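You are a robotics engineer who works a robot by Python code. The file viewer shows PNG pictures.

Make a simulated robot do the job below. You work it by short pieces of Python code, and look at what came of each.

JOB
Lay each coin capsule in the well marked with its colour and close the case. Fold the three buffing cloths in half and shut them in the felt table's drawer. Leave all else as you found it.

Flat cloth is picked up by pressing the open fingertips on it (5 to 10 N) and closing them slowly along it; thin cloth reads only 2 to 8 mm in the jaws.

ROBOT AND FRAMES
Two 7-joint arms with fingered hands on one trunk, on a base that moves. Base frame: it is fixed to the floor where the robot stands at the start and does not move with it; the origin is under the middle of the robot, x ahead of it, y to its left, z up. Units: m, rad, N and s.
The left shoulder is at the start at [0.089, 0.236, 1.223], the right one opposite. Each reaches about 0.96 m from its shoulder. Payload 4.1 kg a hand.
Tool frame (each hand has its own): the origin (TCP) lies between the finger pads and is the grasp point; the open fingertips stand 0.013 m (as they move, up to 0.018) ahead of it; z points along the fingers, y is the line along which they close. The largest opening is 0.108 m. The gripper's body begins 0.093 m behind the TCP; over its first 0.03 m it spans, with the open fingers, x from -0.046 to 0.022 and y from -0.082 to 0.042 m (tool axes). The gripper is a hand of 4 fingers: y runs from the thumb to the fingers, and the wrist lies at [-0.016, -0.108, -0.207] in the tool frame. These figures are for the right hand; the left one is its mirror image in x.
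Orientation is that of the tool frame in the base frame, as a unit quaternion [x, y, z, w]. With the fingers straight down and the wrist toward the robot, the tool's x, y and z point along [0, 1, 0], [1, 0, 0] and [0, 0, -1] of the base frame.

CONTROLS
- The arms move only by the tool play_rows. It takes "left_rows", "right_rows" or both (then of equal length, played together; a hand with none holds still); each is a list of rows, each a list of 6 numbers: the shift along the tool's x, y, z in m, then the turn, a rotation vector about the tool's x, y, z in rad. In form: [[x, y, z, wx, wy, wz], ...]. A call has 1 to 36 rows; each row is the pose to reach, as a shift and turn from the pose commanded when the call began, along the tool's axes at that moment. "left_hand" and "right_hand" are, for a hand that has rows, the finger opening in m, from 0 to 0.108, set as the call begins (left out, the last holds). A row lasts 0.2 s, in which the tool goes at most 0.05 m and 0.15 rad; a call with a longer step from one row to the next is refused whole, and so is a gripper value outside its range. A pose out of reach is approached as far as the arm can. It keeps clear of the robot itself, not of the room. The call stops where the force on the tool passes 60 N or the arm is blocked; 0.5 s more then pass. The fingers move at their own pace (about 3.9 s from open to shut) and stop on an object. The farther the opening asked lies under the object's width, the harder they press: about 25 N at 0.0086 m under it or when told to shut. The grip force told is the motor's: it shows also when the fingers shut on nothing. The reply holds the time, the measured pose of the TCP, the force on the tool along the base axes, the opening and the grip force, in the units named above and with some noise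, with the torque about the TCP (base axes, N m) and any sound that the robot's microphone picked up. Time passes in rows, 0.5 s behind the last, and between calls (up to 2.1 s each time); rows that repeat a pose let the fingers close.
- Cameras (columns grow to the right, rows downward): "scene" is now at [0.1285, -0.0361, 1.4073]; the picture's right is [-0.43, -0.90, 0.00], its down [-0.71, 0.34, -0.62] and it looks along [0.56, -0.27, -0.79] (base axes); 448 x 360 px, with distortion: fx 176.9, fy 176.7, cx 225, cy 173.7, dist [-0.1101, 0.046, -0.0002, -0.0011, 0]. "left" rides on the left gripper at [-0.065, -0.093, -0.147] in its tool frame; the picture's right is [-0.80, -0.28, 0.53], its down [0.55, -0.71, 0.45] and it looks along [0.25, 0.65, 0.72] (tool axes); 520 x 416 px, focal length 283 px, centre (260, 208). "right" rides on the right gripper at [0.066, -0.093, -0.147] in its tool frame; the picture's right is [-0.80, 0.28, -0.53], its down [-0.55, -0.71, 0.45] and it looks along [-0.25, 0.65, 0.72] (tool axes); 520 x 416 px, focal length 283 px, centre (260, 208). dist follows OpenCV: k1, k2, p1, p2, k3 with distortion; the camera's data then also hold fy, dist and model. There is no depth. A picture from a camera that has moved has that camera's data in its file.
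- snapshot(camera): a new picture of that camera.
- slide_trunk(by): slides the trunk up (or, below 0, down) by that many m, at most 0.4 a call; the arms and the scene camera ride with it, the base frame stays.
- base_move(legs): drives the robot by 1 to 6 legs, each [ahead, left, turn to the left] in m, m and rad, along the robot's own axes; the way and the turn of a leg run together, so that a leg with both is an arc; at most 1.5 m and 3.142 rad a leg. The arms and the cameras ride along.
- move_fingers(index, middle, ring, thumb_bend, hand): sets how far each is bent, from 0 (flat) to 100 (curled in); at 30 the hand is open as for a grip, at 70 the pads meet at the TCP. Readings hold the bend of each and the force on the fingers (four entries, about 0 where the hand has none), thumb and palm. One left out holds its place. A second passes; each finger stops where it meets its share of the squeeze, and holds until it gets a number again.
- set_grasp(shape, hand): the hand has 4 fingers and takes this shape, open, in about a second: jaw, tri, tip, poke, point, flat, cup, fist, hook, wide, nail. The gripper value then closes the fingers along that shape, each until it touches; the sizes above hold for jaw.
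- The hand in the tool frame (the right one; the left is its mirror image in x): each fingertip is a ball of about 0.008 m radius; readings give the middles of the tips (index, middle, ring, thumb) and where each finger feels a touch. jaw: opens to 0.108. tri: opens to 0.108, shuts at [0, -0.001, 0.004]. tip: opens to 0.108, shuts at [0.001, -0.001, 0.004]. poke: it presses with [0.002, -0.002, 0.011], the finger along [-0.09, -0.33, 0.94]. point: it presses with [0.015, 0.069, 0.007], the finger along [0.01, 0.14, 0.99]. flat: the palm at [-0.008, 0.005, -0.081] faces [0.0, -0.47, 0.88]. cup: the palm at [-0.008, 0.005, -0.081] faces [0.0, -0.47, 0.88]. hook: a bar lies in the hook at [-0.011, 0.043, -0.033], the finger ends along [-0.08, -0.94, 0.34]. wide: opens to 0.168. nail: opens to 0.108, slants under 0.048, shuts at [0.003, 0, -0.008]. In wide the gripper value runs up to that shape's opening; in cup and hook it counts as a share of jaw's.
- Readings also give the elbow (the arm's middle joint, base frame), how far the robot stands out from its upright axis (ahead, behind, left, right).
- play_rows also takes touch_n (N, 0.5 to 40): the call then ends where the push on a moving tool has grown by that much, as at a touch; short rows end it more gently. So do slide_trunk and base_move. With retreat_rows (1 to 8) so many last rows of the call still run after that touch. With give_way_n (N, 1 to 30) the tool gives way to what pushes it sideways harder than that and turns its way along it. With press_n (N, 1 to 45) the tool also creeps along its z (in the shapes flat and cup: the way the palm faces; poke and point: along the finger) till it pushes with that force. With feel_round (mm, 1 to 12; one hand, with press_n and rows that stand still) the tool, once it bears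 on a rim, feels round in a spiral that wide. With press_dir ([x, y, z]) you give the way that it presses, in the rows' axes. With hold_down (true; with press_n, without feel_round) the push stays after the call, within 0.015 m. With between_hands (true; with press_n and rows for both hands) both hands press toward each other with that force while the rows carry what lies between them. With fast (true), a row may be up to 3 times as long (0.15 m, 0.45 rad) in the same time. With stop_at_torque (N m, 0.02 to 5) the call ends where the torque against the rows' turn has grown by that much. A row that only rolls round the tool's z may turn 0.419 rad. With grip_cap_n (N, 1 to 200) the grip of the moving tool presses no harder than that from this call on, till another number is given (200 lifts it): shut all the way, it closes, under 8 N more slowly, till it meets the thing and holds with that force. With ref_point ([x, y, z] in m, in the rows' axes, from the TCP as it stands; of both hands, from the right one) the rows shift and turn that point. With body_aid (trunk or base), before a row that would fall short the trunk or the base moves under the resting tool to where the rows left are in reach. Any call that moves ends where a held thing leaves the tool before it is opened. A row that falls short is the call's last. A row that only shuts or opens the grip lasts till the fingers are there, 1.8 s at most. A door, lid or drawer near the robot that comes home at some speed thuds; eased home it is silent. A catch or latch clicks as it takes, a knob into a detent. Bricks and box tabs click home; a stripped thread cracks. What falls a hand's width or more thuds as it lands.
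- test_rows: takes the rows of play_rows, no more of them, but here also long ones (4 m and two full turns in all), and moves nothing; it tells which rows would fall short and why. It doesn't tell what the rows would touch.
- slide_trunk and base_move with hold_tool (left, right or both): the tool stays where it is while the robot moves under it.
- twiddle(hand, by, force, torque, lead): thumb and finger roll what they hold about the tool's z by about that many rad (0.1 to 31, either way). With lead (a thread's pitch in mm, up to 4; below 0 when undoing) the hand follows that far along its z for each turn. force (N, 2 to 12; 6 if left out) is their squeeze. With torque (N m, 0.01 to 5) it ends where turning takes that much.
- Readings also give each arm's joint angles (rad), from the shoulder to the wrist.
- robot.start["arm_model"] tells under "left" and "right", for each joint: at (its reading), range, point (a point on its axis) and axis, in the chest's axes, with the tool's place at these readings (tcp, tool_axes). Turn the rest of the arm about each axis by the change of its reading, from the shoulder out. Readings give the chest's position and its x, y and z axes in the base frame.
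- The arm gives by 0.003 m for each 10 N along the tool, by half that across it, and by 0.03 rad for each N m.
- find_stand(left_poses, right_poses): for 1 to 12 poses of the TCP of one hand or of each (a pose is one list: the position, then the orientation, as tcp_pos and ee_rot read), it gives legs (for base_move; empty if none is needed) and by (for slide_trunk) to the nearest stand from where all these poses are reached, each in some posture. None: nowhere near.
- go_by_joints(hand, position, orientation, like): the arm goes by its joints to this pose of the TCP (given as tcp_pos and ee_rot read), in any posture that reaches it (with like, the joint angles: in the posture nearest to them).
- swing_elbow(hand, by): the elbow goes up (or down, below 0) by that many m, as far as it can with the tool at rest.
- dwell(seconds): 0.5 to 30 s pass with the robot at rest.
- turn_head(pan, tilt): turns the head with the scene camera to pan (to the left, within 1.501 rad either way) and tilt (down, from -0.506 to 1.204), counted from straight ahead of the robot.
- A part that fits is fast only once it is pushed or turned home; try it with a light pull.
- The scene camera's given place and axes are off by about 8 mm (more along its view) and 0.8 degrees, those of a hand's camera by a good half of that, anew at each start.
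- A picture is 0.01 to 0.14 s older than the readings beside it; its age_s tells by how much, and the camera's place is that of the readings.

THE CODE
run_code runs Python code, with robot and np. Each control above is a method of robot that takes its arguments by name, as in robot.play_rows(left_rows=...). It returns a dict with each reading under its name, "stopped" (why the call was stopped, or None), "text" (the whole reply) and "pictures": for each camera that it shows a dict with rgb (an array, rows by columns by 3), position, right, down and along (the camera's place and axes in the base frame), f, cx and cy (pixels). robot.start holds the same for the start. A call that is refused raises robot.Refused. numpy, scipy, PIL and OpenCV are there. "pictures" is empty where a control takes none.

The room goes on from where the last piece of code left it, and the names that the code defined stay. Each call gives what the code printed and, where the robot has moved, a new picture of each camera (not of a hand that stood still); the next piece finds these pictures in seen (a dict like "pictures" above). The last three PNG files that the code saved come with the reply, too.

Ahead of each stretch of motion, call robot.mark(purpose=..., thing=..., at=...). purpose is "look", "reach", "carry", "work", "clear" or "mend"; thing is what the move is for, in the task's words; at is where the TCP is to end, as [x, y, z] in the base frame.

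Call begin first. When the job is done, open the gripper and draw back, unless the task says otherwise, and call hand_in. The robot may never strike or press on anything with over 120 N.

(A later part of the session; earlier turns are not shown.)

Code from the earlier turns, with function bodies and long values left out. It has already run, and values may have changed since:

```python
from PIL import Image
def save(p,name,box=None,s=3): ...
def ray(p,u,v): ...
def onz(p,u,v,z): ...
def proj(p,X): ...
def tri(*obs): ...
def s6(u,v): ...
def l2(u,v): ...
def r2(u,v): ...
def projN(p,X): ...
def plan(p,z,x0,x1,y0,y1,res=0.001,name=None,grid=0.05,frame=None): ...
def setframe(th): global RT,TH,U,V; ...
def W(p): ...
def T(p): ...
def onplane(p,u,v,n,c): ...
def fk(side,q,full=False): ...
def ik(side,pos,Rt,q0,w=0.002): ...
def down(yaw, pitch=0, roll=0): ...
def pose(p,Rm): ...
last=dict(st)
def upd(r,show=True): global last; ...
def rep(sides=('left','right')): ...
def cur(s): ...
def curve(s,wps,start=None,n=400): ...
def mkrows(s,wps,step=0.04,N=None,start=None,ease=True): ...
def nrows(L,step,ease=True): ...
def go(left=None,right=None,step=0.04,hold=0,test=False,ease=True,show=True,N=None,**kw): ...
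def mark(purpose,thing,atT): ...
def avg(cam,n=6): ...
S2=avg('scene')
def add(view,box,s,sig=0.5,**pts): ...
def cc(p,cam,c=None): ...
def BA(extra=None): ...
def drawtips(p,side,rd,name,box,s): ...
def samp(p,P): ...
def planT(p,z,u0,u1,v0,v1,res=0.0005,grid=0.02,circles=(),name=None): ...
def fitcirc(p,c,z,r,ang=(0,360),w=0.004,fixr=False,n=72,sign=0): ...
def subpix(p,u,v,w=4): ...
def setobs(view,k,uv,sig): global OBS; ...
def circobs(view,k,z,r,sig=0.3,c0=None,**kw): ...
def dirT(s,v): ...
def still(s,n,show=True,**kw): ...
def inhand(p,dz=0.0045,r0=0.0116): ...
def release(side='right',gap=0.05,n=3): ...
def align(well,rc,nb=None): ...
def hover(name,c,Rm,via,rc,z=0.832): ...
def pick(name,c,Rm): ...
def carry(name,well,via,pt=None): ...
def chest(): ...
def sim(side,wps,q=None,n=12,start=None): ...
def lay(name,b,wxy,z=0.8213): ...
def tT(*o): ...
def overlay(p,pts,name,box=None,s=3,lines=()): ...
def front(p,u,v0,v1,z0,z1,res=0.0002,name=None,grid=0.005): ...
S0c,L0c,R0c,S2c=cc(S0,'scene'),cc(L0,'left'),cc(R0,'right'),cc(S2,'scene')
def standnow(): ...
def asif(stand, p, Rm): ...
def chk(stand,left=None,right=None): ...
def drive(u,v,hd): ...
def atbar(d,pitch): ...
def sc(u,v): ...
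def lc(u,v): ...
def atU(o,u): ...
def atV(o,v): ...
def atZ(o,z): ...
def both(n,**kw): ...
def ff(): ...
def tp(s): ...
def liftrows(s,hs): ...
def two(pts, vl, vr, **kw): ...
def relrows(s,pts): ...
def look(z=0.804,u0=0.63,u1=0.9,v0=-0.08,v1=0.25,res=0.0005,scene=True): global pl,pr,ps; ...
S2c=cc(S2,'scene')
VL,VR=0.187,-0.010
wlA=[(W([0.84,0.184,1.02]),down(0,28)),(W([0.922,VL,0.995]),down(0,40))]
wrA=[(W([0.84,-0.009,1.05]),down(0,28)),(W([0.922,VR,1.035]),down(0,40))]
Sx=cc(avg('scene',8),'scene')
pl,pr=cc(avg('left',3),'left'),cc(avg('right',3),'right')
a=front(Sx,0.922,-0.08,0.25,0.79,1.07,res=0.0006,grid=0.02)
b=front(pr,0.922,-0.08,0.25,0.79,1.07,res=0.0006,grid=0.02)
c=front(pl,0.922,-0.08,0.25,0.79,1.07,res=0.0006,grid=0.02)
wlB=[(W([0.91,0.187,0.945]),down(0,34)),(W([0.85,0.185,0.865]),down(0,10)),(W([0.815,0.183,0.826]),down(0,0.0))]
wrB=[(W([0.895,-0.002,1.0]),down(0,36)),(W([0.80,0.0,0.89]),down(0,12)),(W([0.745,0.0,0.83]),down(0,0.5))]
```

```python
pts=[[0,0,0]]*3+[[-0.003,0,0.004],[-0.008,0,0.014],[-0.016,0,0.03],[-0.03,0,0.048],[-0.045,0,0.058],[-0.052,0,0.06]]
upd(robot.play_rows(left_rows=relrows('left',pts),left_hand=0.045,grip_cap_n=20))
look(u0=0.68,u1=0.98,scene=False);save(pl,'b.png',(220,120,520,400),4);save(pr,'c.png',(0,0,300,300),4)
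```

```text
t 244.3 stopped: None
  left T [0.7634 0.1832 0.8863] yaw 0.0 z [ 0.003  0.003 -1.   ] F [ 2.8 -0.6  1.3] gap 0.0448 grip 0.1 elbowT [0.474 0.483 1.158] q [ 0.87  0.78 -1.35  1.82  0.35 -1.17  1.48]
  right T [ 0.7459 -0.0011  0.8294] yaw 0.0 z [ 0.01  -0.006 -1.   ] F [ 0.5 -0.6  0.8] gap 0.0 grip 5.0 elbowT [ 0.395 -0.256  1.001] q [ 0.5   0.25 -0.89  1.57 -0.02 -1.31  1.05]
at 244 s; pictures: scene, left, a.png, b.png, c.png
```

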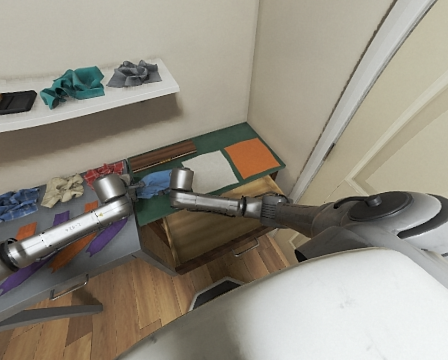

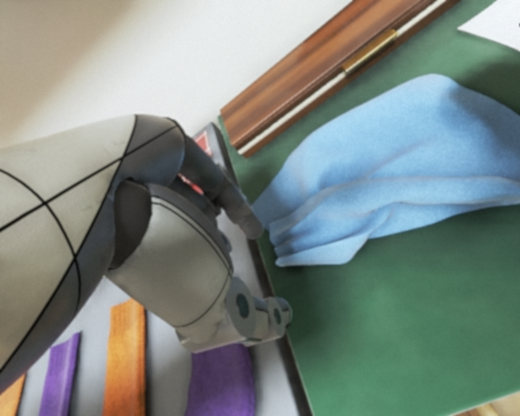

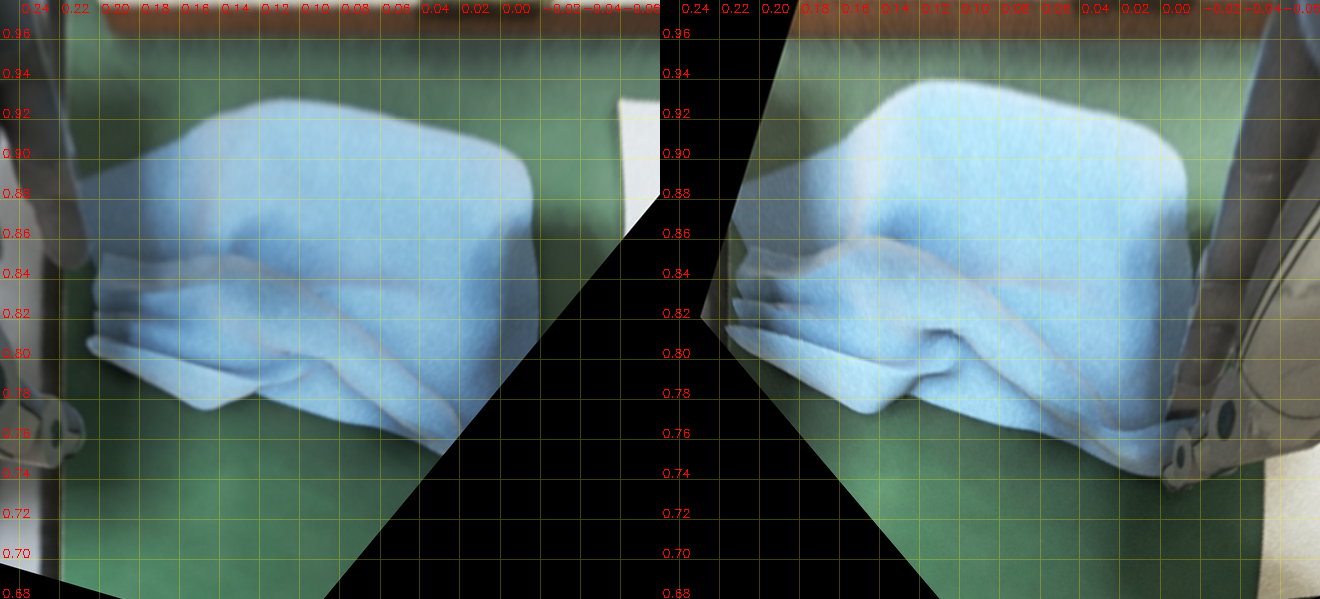

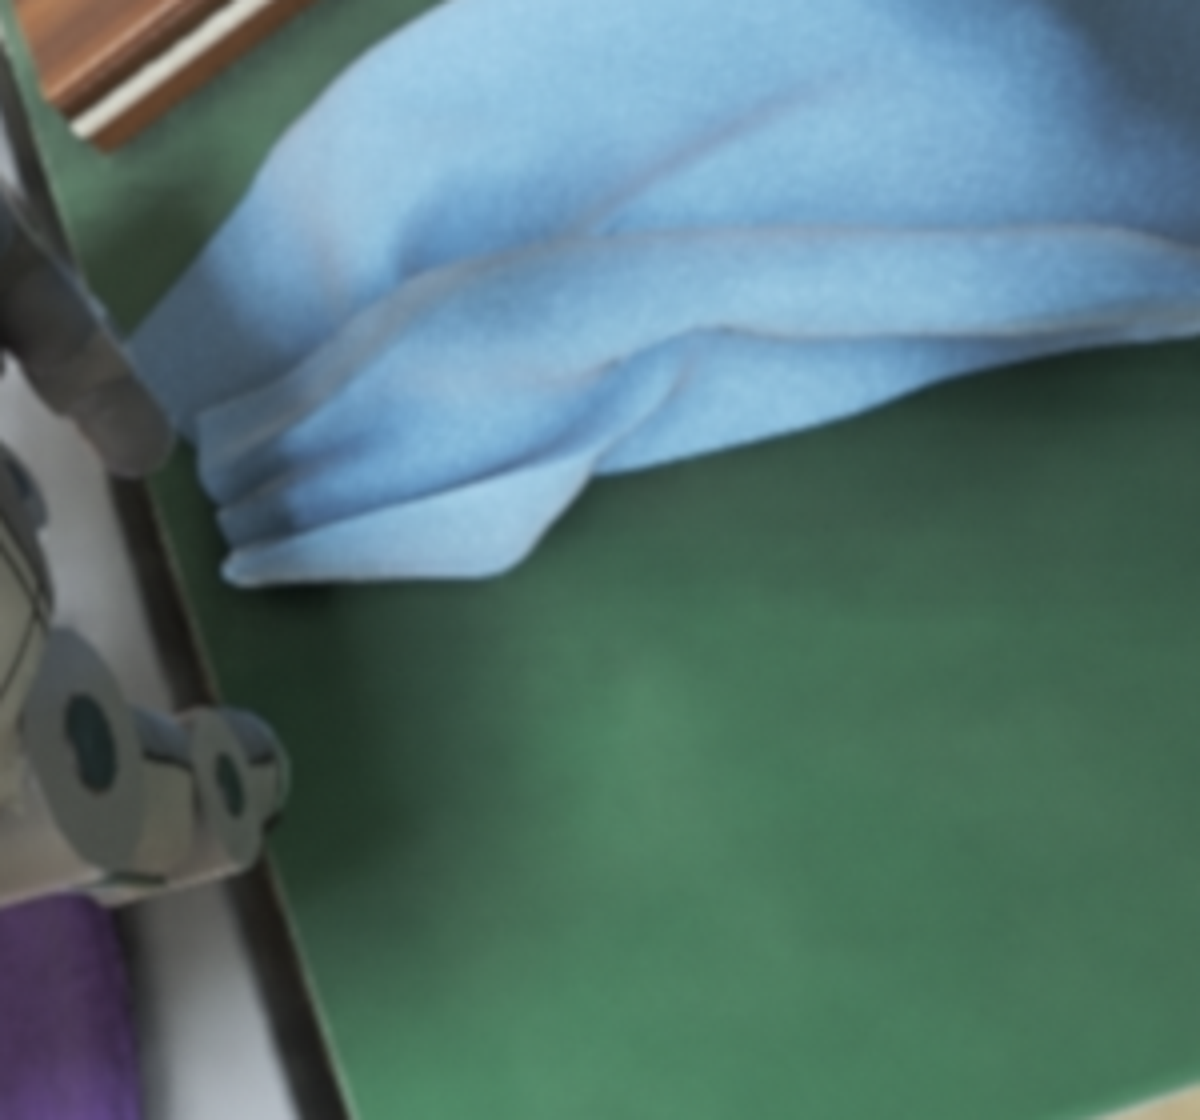

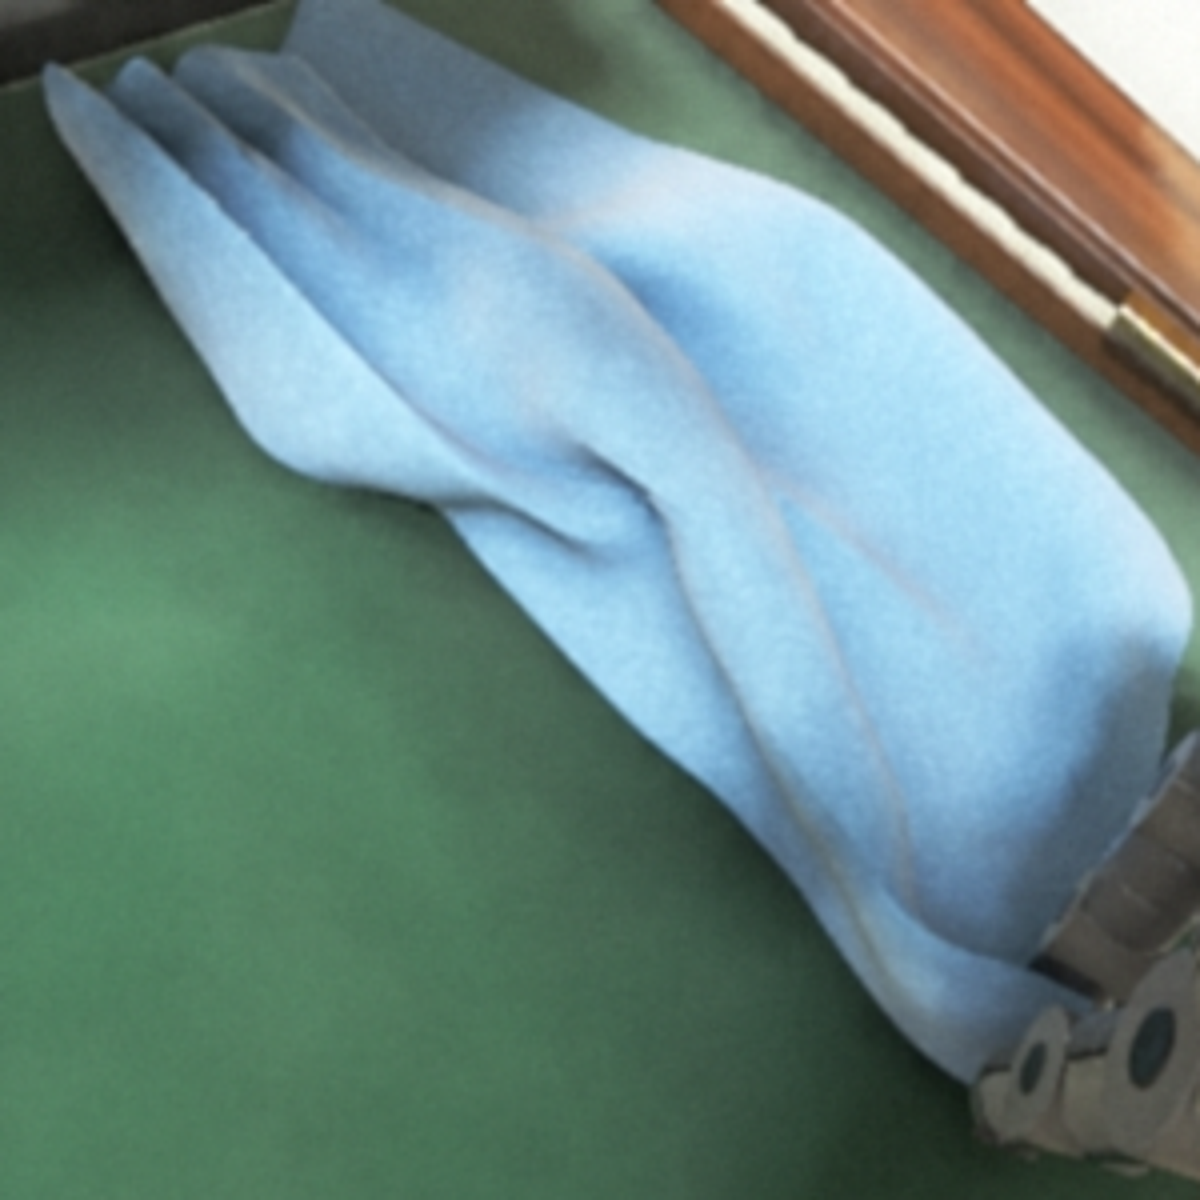

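```python
mark('mend','blue buffing cloth corner',[0.783,0.172,0.818])
Lq=np.array([0.783,0.173,0])
go(left=[(W(Lq+[0,0,0.85]),down(-10,0.5))],N=4,hold=1,left_hand=0.02,show=False);print(last['left_finger_gap'])
go(left=[(W(Lq+[0,0,0.818]),down(-10,0.5))],step=0.012,show=False);rep(['left'])
save(avg('left',3),'a.png',(190,170,400,380),5)
still('left',5,left_hand=0.0,grip_cap_n=6,show=False);rep(['left']);ff()
save(avg('left',3),'b.png',(190,170,400,380),5);save(avg('right',3),'c.png',(0,0,200,200),5)
```

```text
0.0221
t 247.1 stopped: None
  left T [0.784  0.1736 0.818 ] yaw -10.0 z [ 0.007 -0.002 -1.   ] F [1.3 0.7 3.3] gap 0.0185 grip 0.1 elbowT [0.475 0.46  1.134] q [ 0.84  0.7  -1.41  1.58  0.31 -0.89  1.35]
t 249.8 stopped: None
  left T [0.7838 0.1734 0.8183] yaw -10.0 z [ 0.007 -0.002 -1.   ] F [1.4 0.6 3.3] gap 0.0 grip 6.0 elbowT [0.475 0.46  1.134] q [ 0.84  0.7  -1.41  1.58  0.31 -0.89  1.35]
   left fingers [0.0, 0.0, 0.0, 0.0, 0.0, 0.0] tips [[-0.0017, 0.0056, 0.0055], [0.009, -0.0027, -0.0628], [-0.001, -0.0095, 0.0051]]
   right fingers [0.0, 0.1, 0.0, 0.0, 0.0, 0.0] tips [[0.0023, 0.0037, 0.005], [-0.01, -0.0034, -0.0617], [0.0006, -0.0109, 0.0047]]
at 250 s; pictures: scene, left, a.png, b.png, c.png
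```

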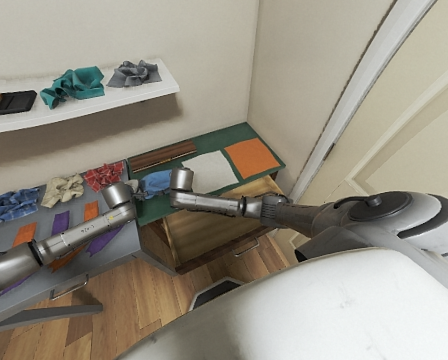

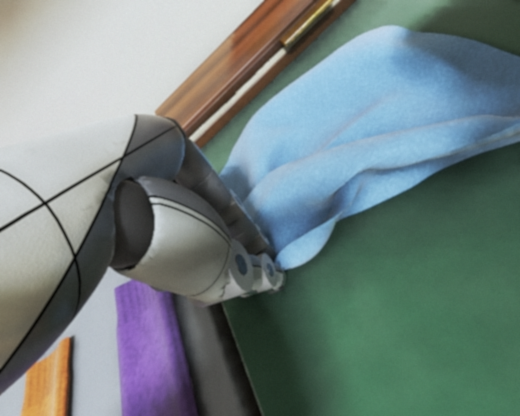

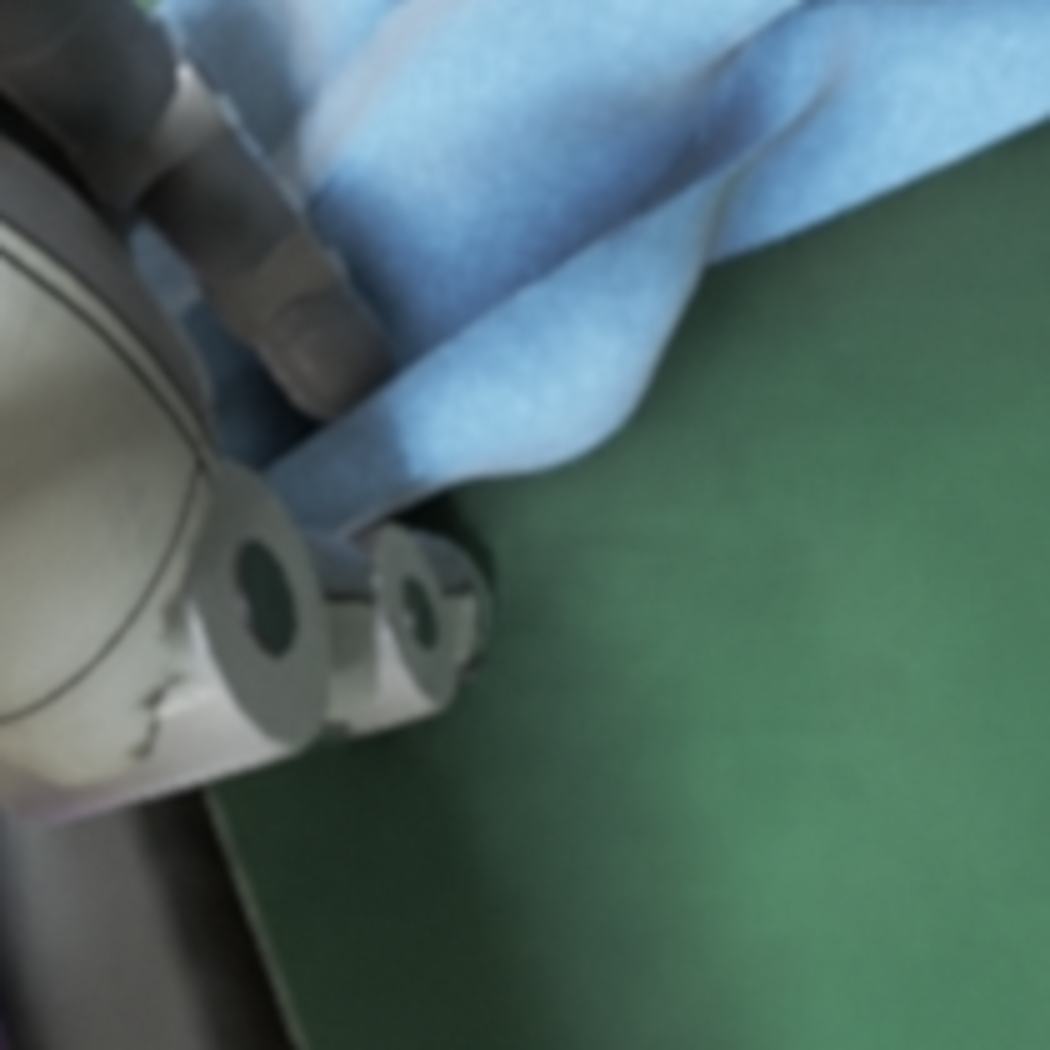

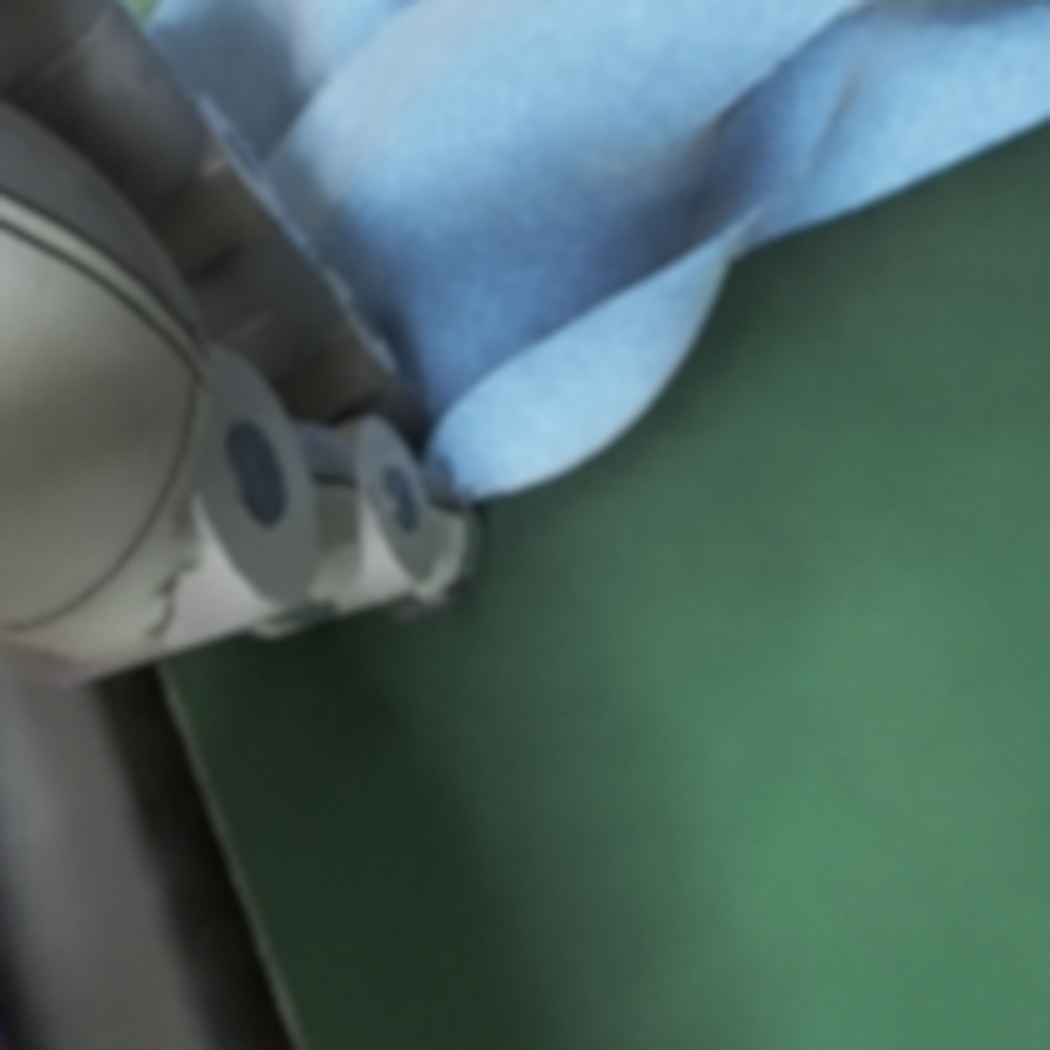

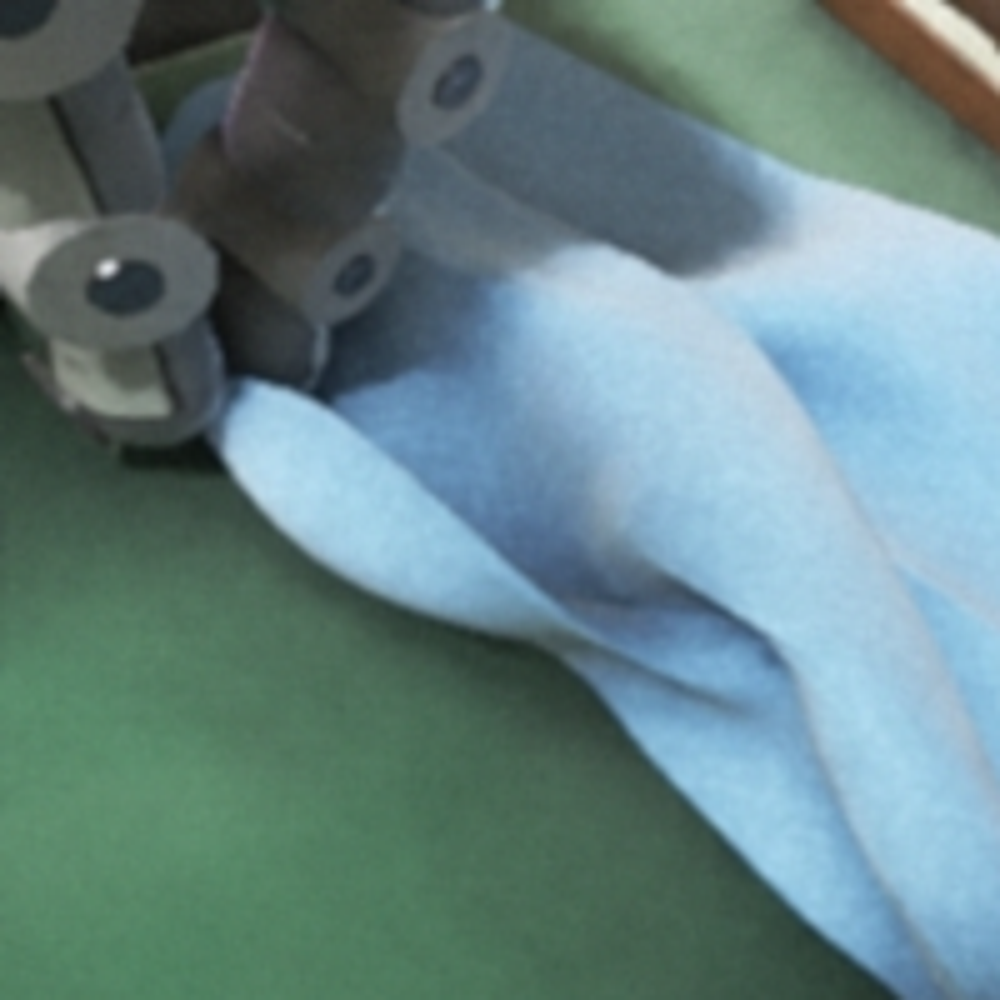

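```python
rep(('left','right'))
import inspect
ps=avg('scene',4); pl=avg('left',3); pr=avg('right',3)
save(ps,'a.png',None,2); save(pl,'b.png',None,2); save(pr,'c.png',None,2)
```

```text
t 249.8 stopped: None
  left T [0.7838 0.1734 0.8183] yaw -10.0 z [ 0.007 -0.002 -1.   ] F [1.4 0.6 3.3] gap 0.0 grip 6.0 elbowT [0.475 0.46  1.134] q [ 0.84  0.7  -1.41  1.58  0.31 -0.89  1.35]
  right T [ 0.7458 -0.0012  0.8295] yaw 0.0 z [ 0.01  -0.006 -1.   ] F [ 0.4 -0.8  0.7] gap 0.0 grip 5.3 elbowT [ 0.395 -0.256  1.001] q [ 0.5   0.25 -0.89  1.57 -0.02 -1.31  1.05]
at 250 s; pictures: a.png, b.png, c.png
```

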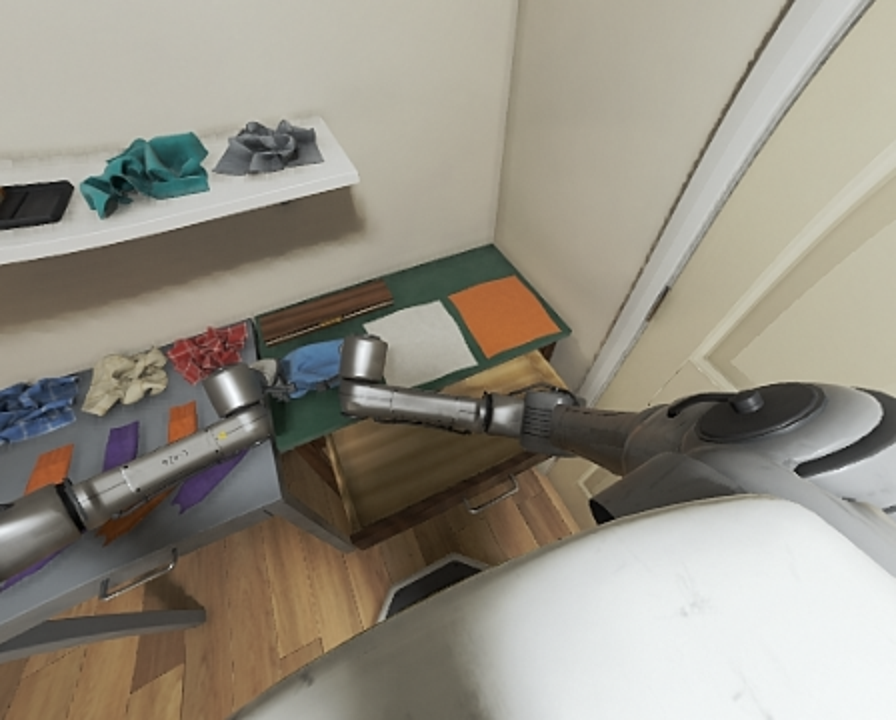

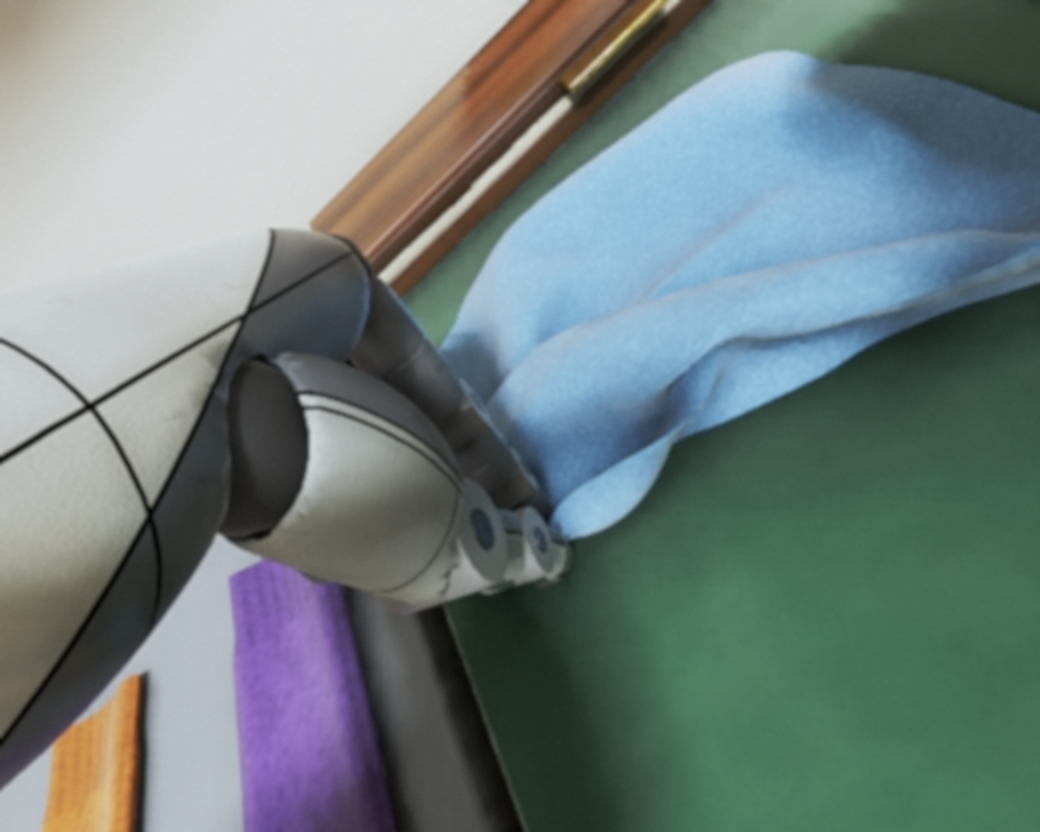

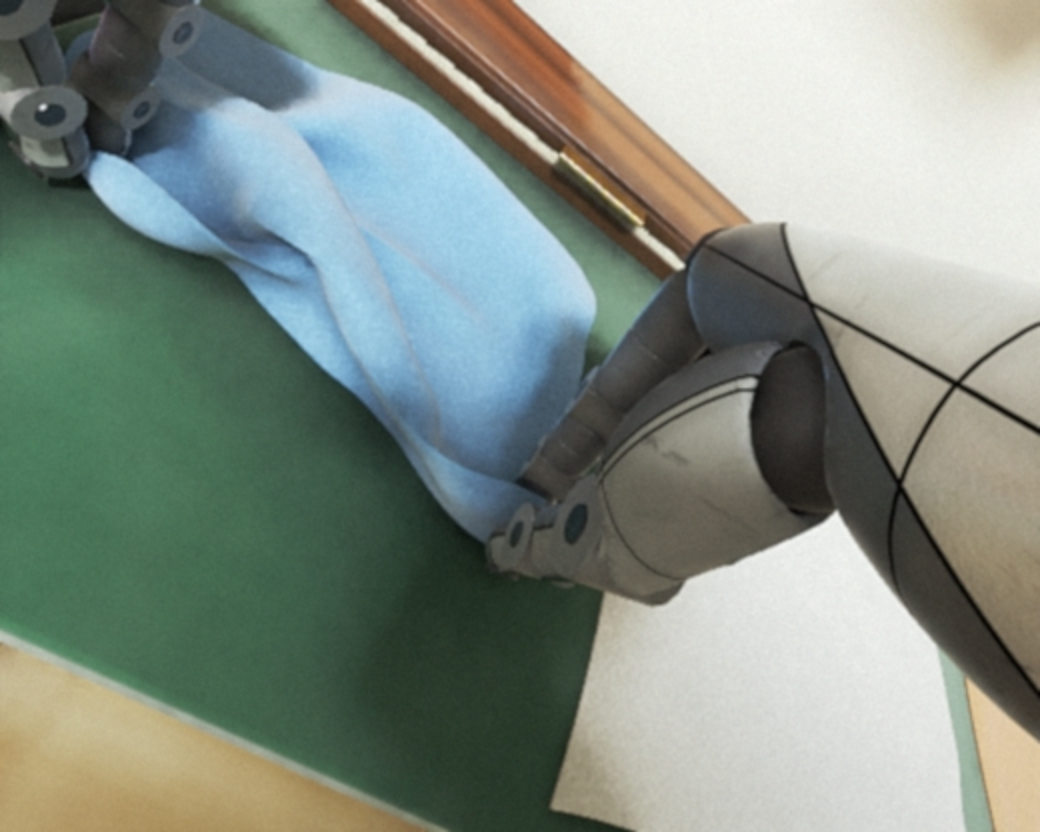

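```python
mark('mend','blue cloth',[0.70,0.18,0.835])
go(left=[(W([0.783,0.174,0.826]),None),(W([0.765,0.177,0.835]),None),(W([0.725,0.18,0.838]),down(-5))],
   right=[(W([0.745,-0.001,0.831]),None),(W([0.735,0.0,0.835]),None),(W([0.715,0.0,0.838]),None)],N=12)
look(0.806,0.62,0.96,-0.08,0.25,0.0006)
```

```text
t 252.7 stopped: None
  left T [0.7249 0.1796 0.8376] yaw -5.3 z [ 0.001 -0.001 -1.   ] F [3.6 0.1 0.5] gap 0.0 grip 5.9 elbowT [0.45  0.49  1.131] q [ 0.77  0.78 -1.4   1.82  0.23 -1.08  1.47]
  right T [0.715  0.0006 0.8381] yaw 0.0 z [ 0.01  -0.006 -1.   ] F [ 0.5 -0.   0.8] gap 0.0 grip 5.1 elbowT [ 0.379 -0.264  0.992] q [ 0.45  0.27 -0.91  1.68 -0.05 -1.38  1.07]
at 253 s; pictures: scene, right, left, a.png, b.png
```

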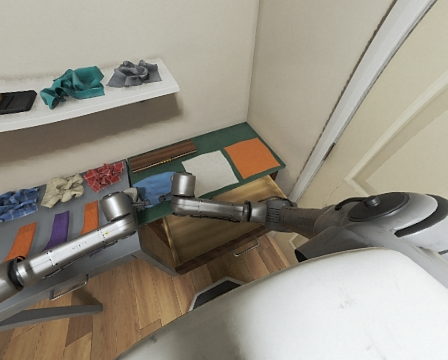

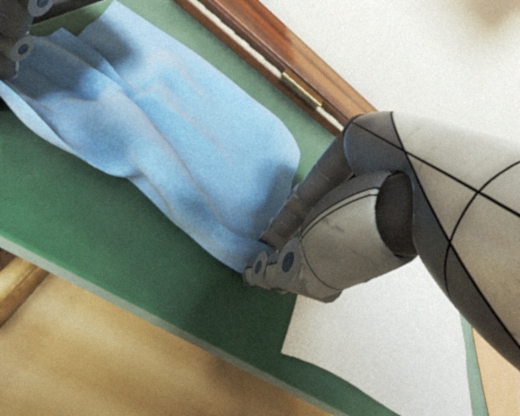

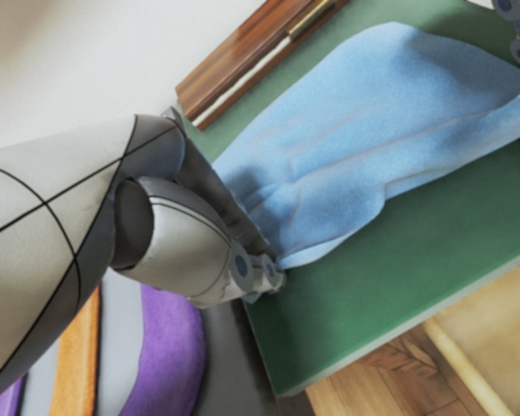

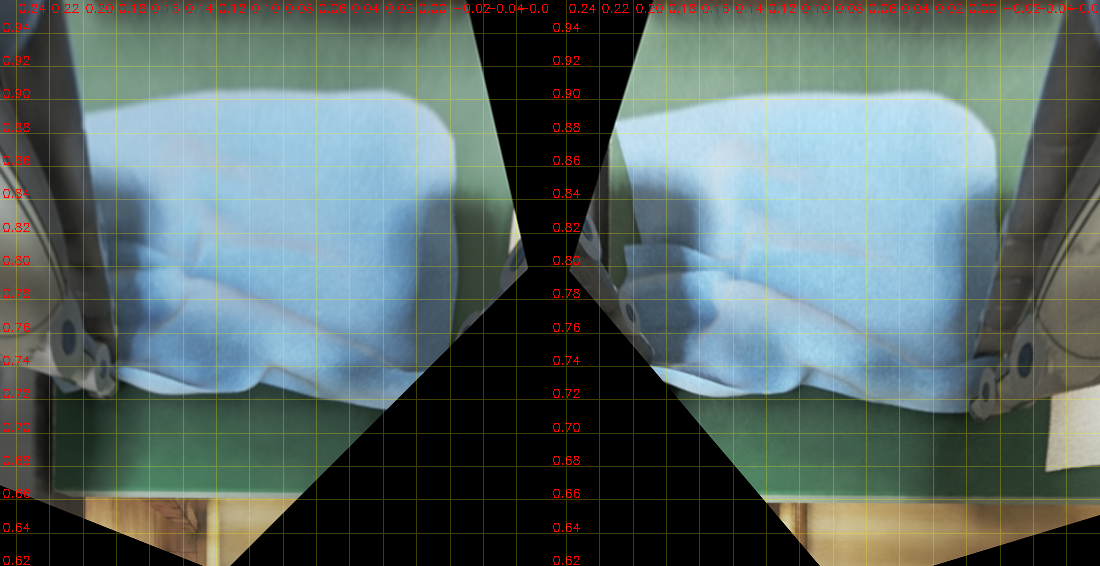

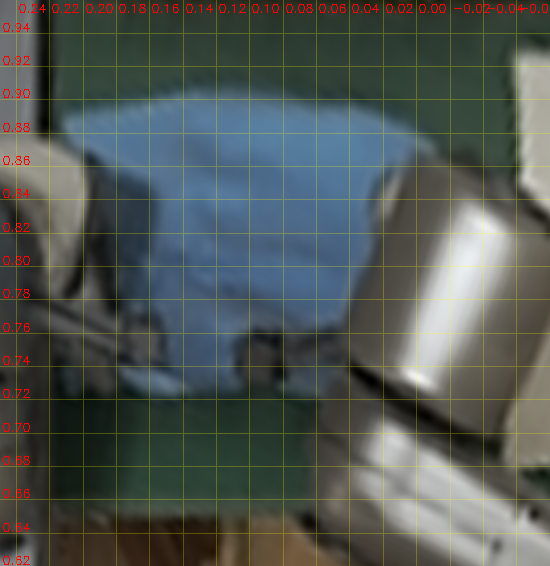

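```python
for s in('left','right'): print(s,[np.round(j['range'],2).tolist() for j in robot.start['arm_model'][s]['joints']] if 'joints' in robot.start['arm_model'][s] else robot.start['arm_model'][s].keys())
L=[(W([0.68,0.181,0.838]),down(-5,3)),(W([0.64,0.181,0.836]),down(-5,8))]
Rr=[(W([0.675,0.0,0.838]),down(0,3)),(W([0.635,0.0,0.836]),down(0,8))]
for s,w in(('left',L),('right',Rr)):
    for q,e,el,wr in sim(s,w,n=3): print(s,np.round(q,2),np.round(e,4),np.round(el,3),np.round(wr,3))
go(left=L,right=Rr,N=12,test=True)
```

```text
left dict_keys(['at', 'range', 'point', 'axis', 'slides', 'tcp', 'tool_axes'])
right dict_keys(['at', 'range', 'point', 'axis', 'slides', 'tcp', 'tool_axes'])
left [ 0.72  0.79 -1.4   1.89  0.15 -1.12  1.51] 0.0 [0.435 0.5   1.122] [0.584 0.207 1.042]
left [ 0.66  0.81 -1.41  1.96  0.03 -1.16  1.56] 0.0 [0.416 0.51  1.111] [0.547 0.208 1.036]
left [ 0.58  0.82 -1.43  2.01 -0.14 -1.2   1.61] 0.0 [0.392 0.518 1.098] [0.506 0.209 1.026]
right [ 0.4   0.28 -0.94  1.74 -0.11 -1.39  1.09] 0.0 [ 0.36  -0.271  0.984] [ 0.573 -0.016  1.041]
right [ 0.34  0.29 -0.97  1.81 -0.2  -1.4   1.12] 0.0 [ 0.336 -0.279  0.975] [ 0.538 -0.016  1.036]
right [ 0.27  0.31 -1.02  1.86 -0.33 -1.38  1.17] 0.0 [ 0.309 -0.287  0.967] [ 0.499 -0.016  1.026]
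12 rows; every row is in reach
left fingertips at the last pose, as now bent (base frame): [[0.665, 0.084, 0.831], [0.65, 0.098, 0.897], [0.652, 0.116, 0.905], [0.651, 0.088, 0.829]]
right fingertips at the last pose, as now bent (base frame): [[0.633, -0.09, 0.831], [0.616, -0.099, 0.897], [0.609, -0.116, 0.903], [0.619, -0.09, 0.829]]
at 253 s; pictures: scene
```

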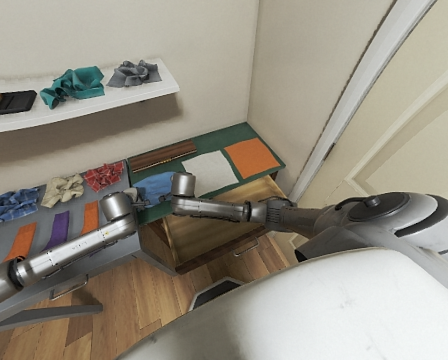

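```python
print(np.round(robot.start['arm_model']['left']['range'],2).tolist())
mark('mend','blue cloth',[0.64,0.181,0.836])
go(left=L,right=Rr,N=12)
look(0.804,0.60,0.94,-0.08,0.25,0.0006)
```

```text
[[-1.15, 2.97], [-0.4, 2.57], [-2.57, 2.57], [0.03, 2.51], [-2.86, 2.86], [-2.01, 2.01], [-3.0, 3.0]]
t 255.8 stopped: None
  left T [0.6398 0.181  0.8352] yaw -4.8 z [ 0.136 -0.01  -0.991] F [4.1 0.6 1.2] gap 0.0 grip 6.0 elbowT [0.39  0.517 1.097] q [ 0.58  0.82 -1.43  2.02 -0.14 -1.21  1.61]
  right T [ 0.6349 -0.0004  0.8358] yaw 0.0 z [ 0.136  0.001 -0.991] F [0.8 0.  0.8] gap 0.0 grip 5.1 elbowT [ 0.307 -0.289  0.966] q [ 0.27  0.31 -1.02  1.87 -0.32 -1.38  1.16]
at 256 s; pictures: scene, right, left, a.png, b.png
```

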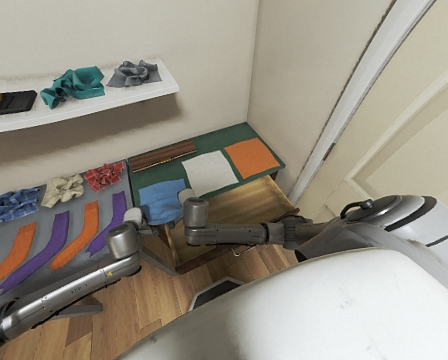

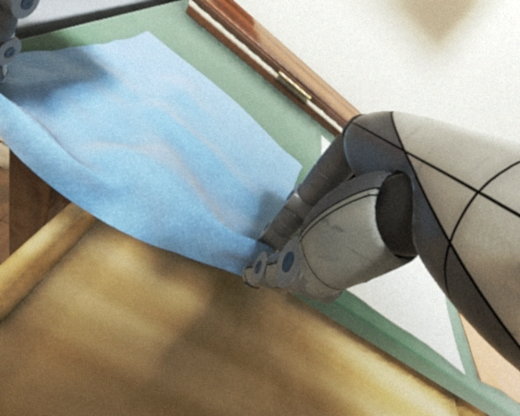

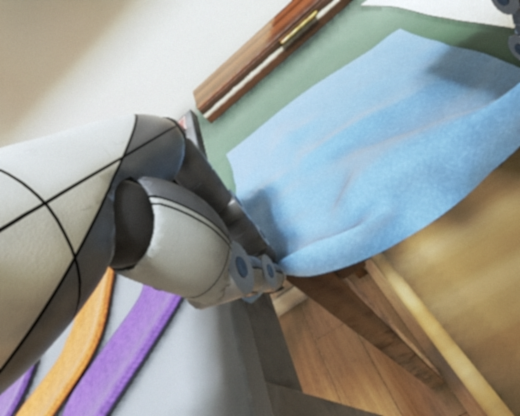

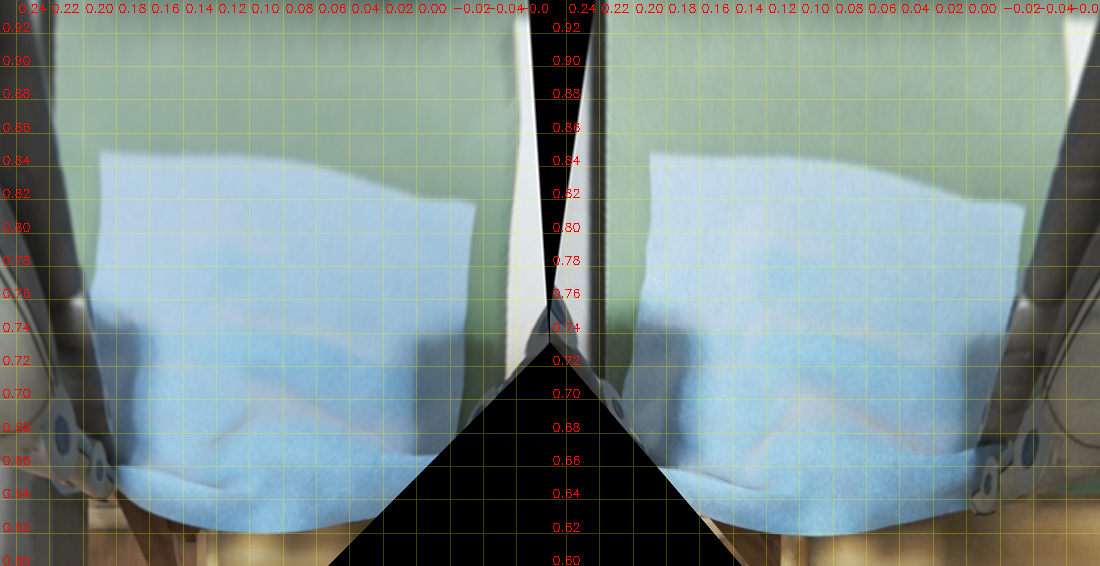

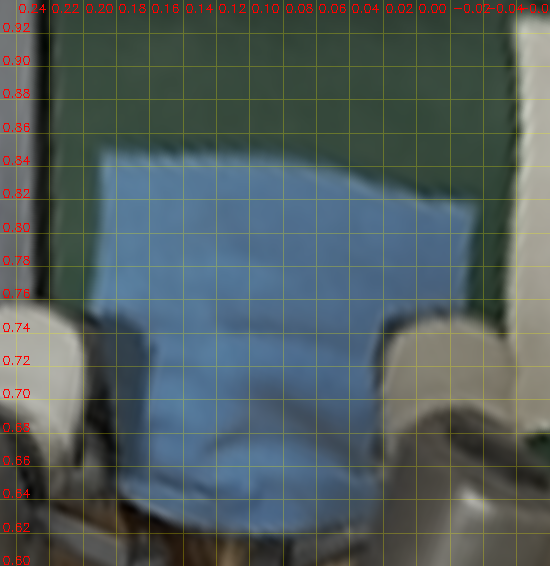

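```python
mark('reach','blue cloth',[0.72,0.176,0.85])
both(3,left_hand=0.052,right_hand=0.052,grip_cap_n=20)
go(left=[(W([0.645,0.181,0.853]),None),(W([0.685,0.179,0.858]),down(-3,3)),(W([0.718,0.177,0.848]),down(-2,0.4))],
   right=[(W([0.638,-0.001,0.853]),None),(W([0.665,-0.008,0.858]),down(0,3)),(W([0.692,-0.012,0.848]),down(0,0.4))],N=8)
look(0.8025,0.60,0.90,-0.08,0.25,0.0006)
```

```text
t 259.3 stopped: None
  left T [0.7186 0.1769 0.849 ] yaw -2.0 z [ 0.008  0.003 -1.   ] F [2.1 1.8 0.3] gap 0.0518 grip 0.1 elbowT [0.446 0.488 1.125] q [ 0.75  0.76 -1.36  1.86  0.22 -1.17  1.5 ]
  right T [ 0.6922 -0.012   0.8485] yaw 0.1 z [ 0.011  0.004 -1.   ] F [-0.7 -0.4 -0.1] gap 0.0522 grip 0.2 elbowT [ 0.361 -0.279  0.987] q [ 0.4   0.3  -0.9   1.78 -0.07 -1.42  1.06]
at 259 s; pictures: scene, right, left, a.png, b.png
```

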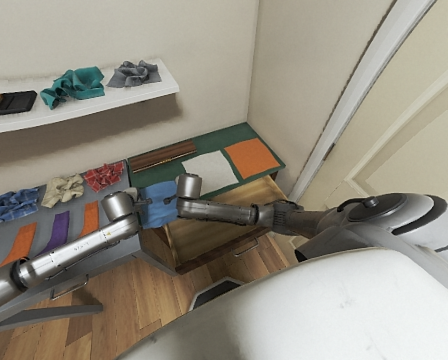

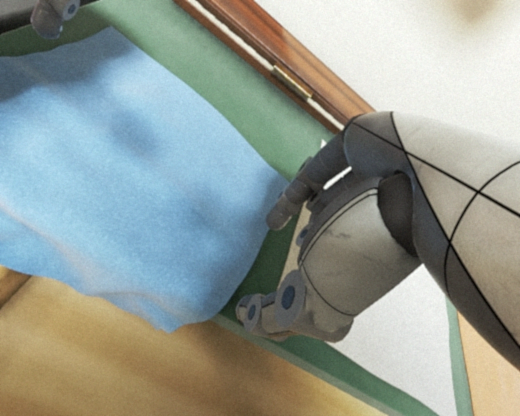

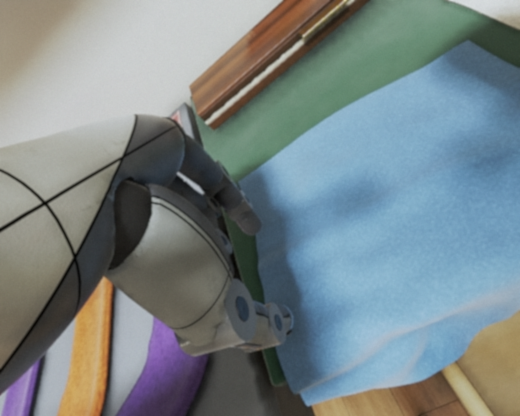

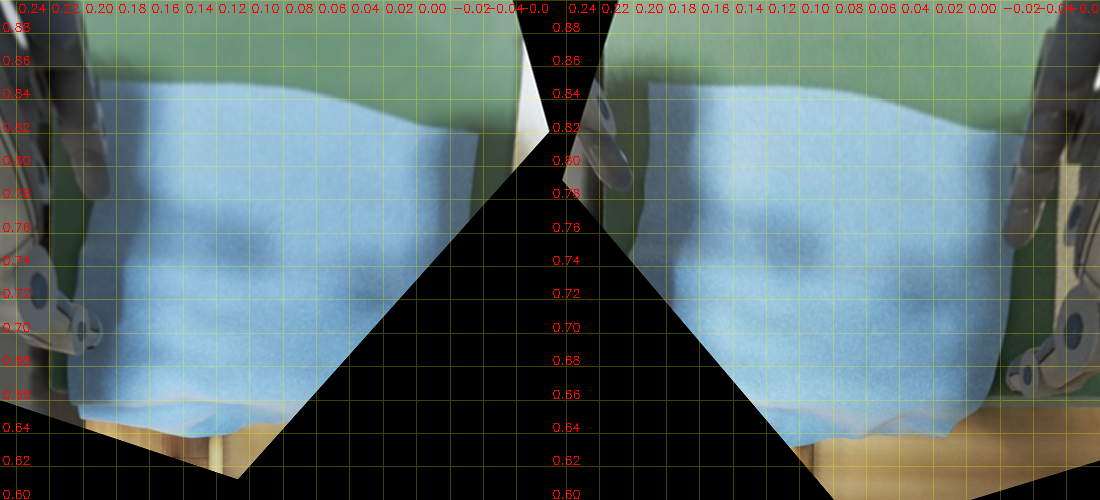

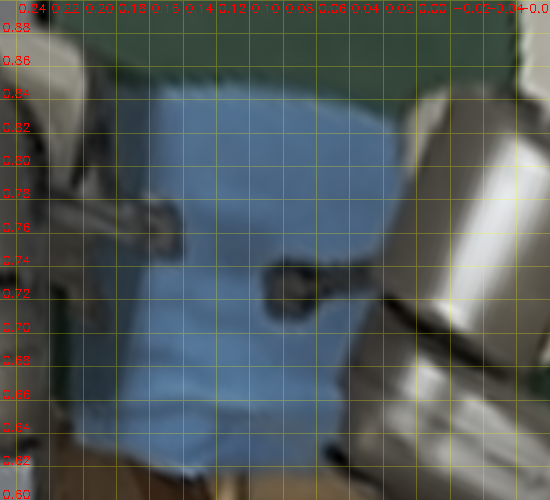

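```python
a=front(pl,0.657,-0.06,0.24,0.68,0.83,0.0005,grid=0.01);b=front(pr,0.657,-0.06,0.24,0.68,0.83,0.0005,grid=0.01);c=front(ps,0.657,-0.06,0.24,0.68,0.83,0.0005,grid=0.01)
Image.fromarray(np.vstack([a,b,c])).save('a.png')
save(pl,'b.png',(200,220,520,416),3);save(pr,'c.png',(0,180,320,400),3)
```

```text
at 259 s; pictures: a.png, b.png, c.png
```

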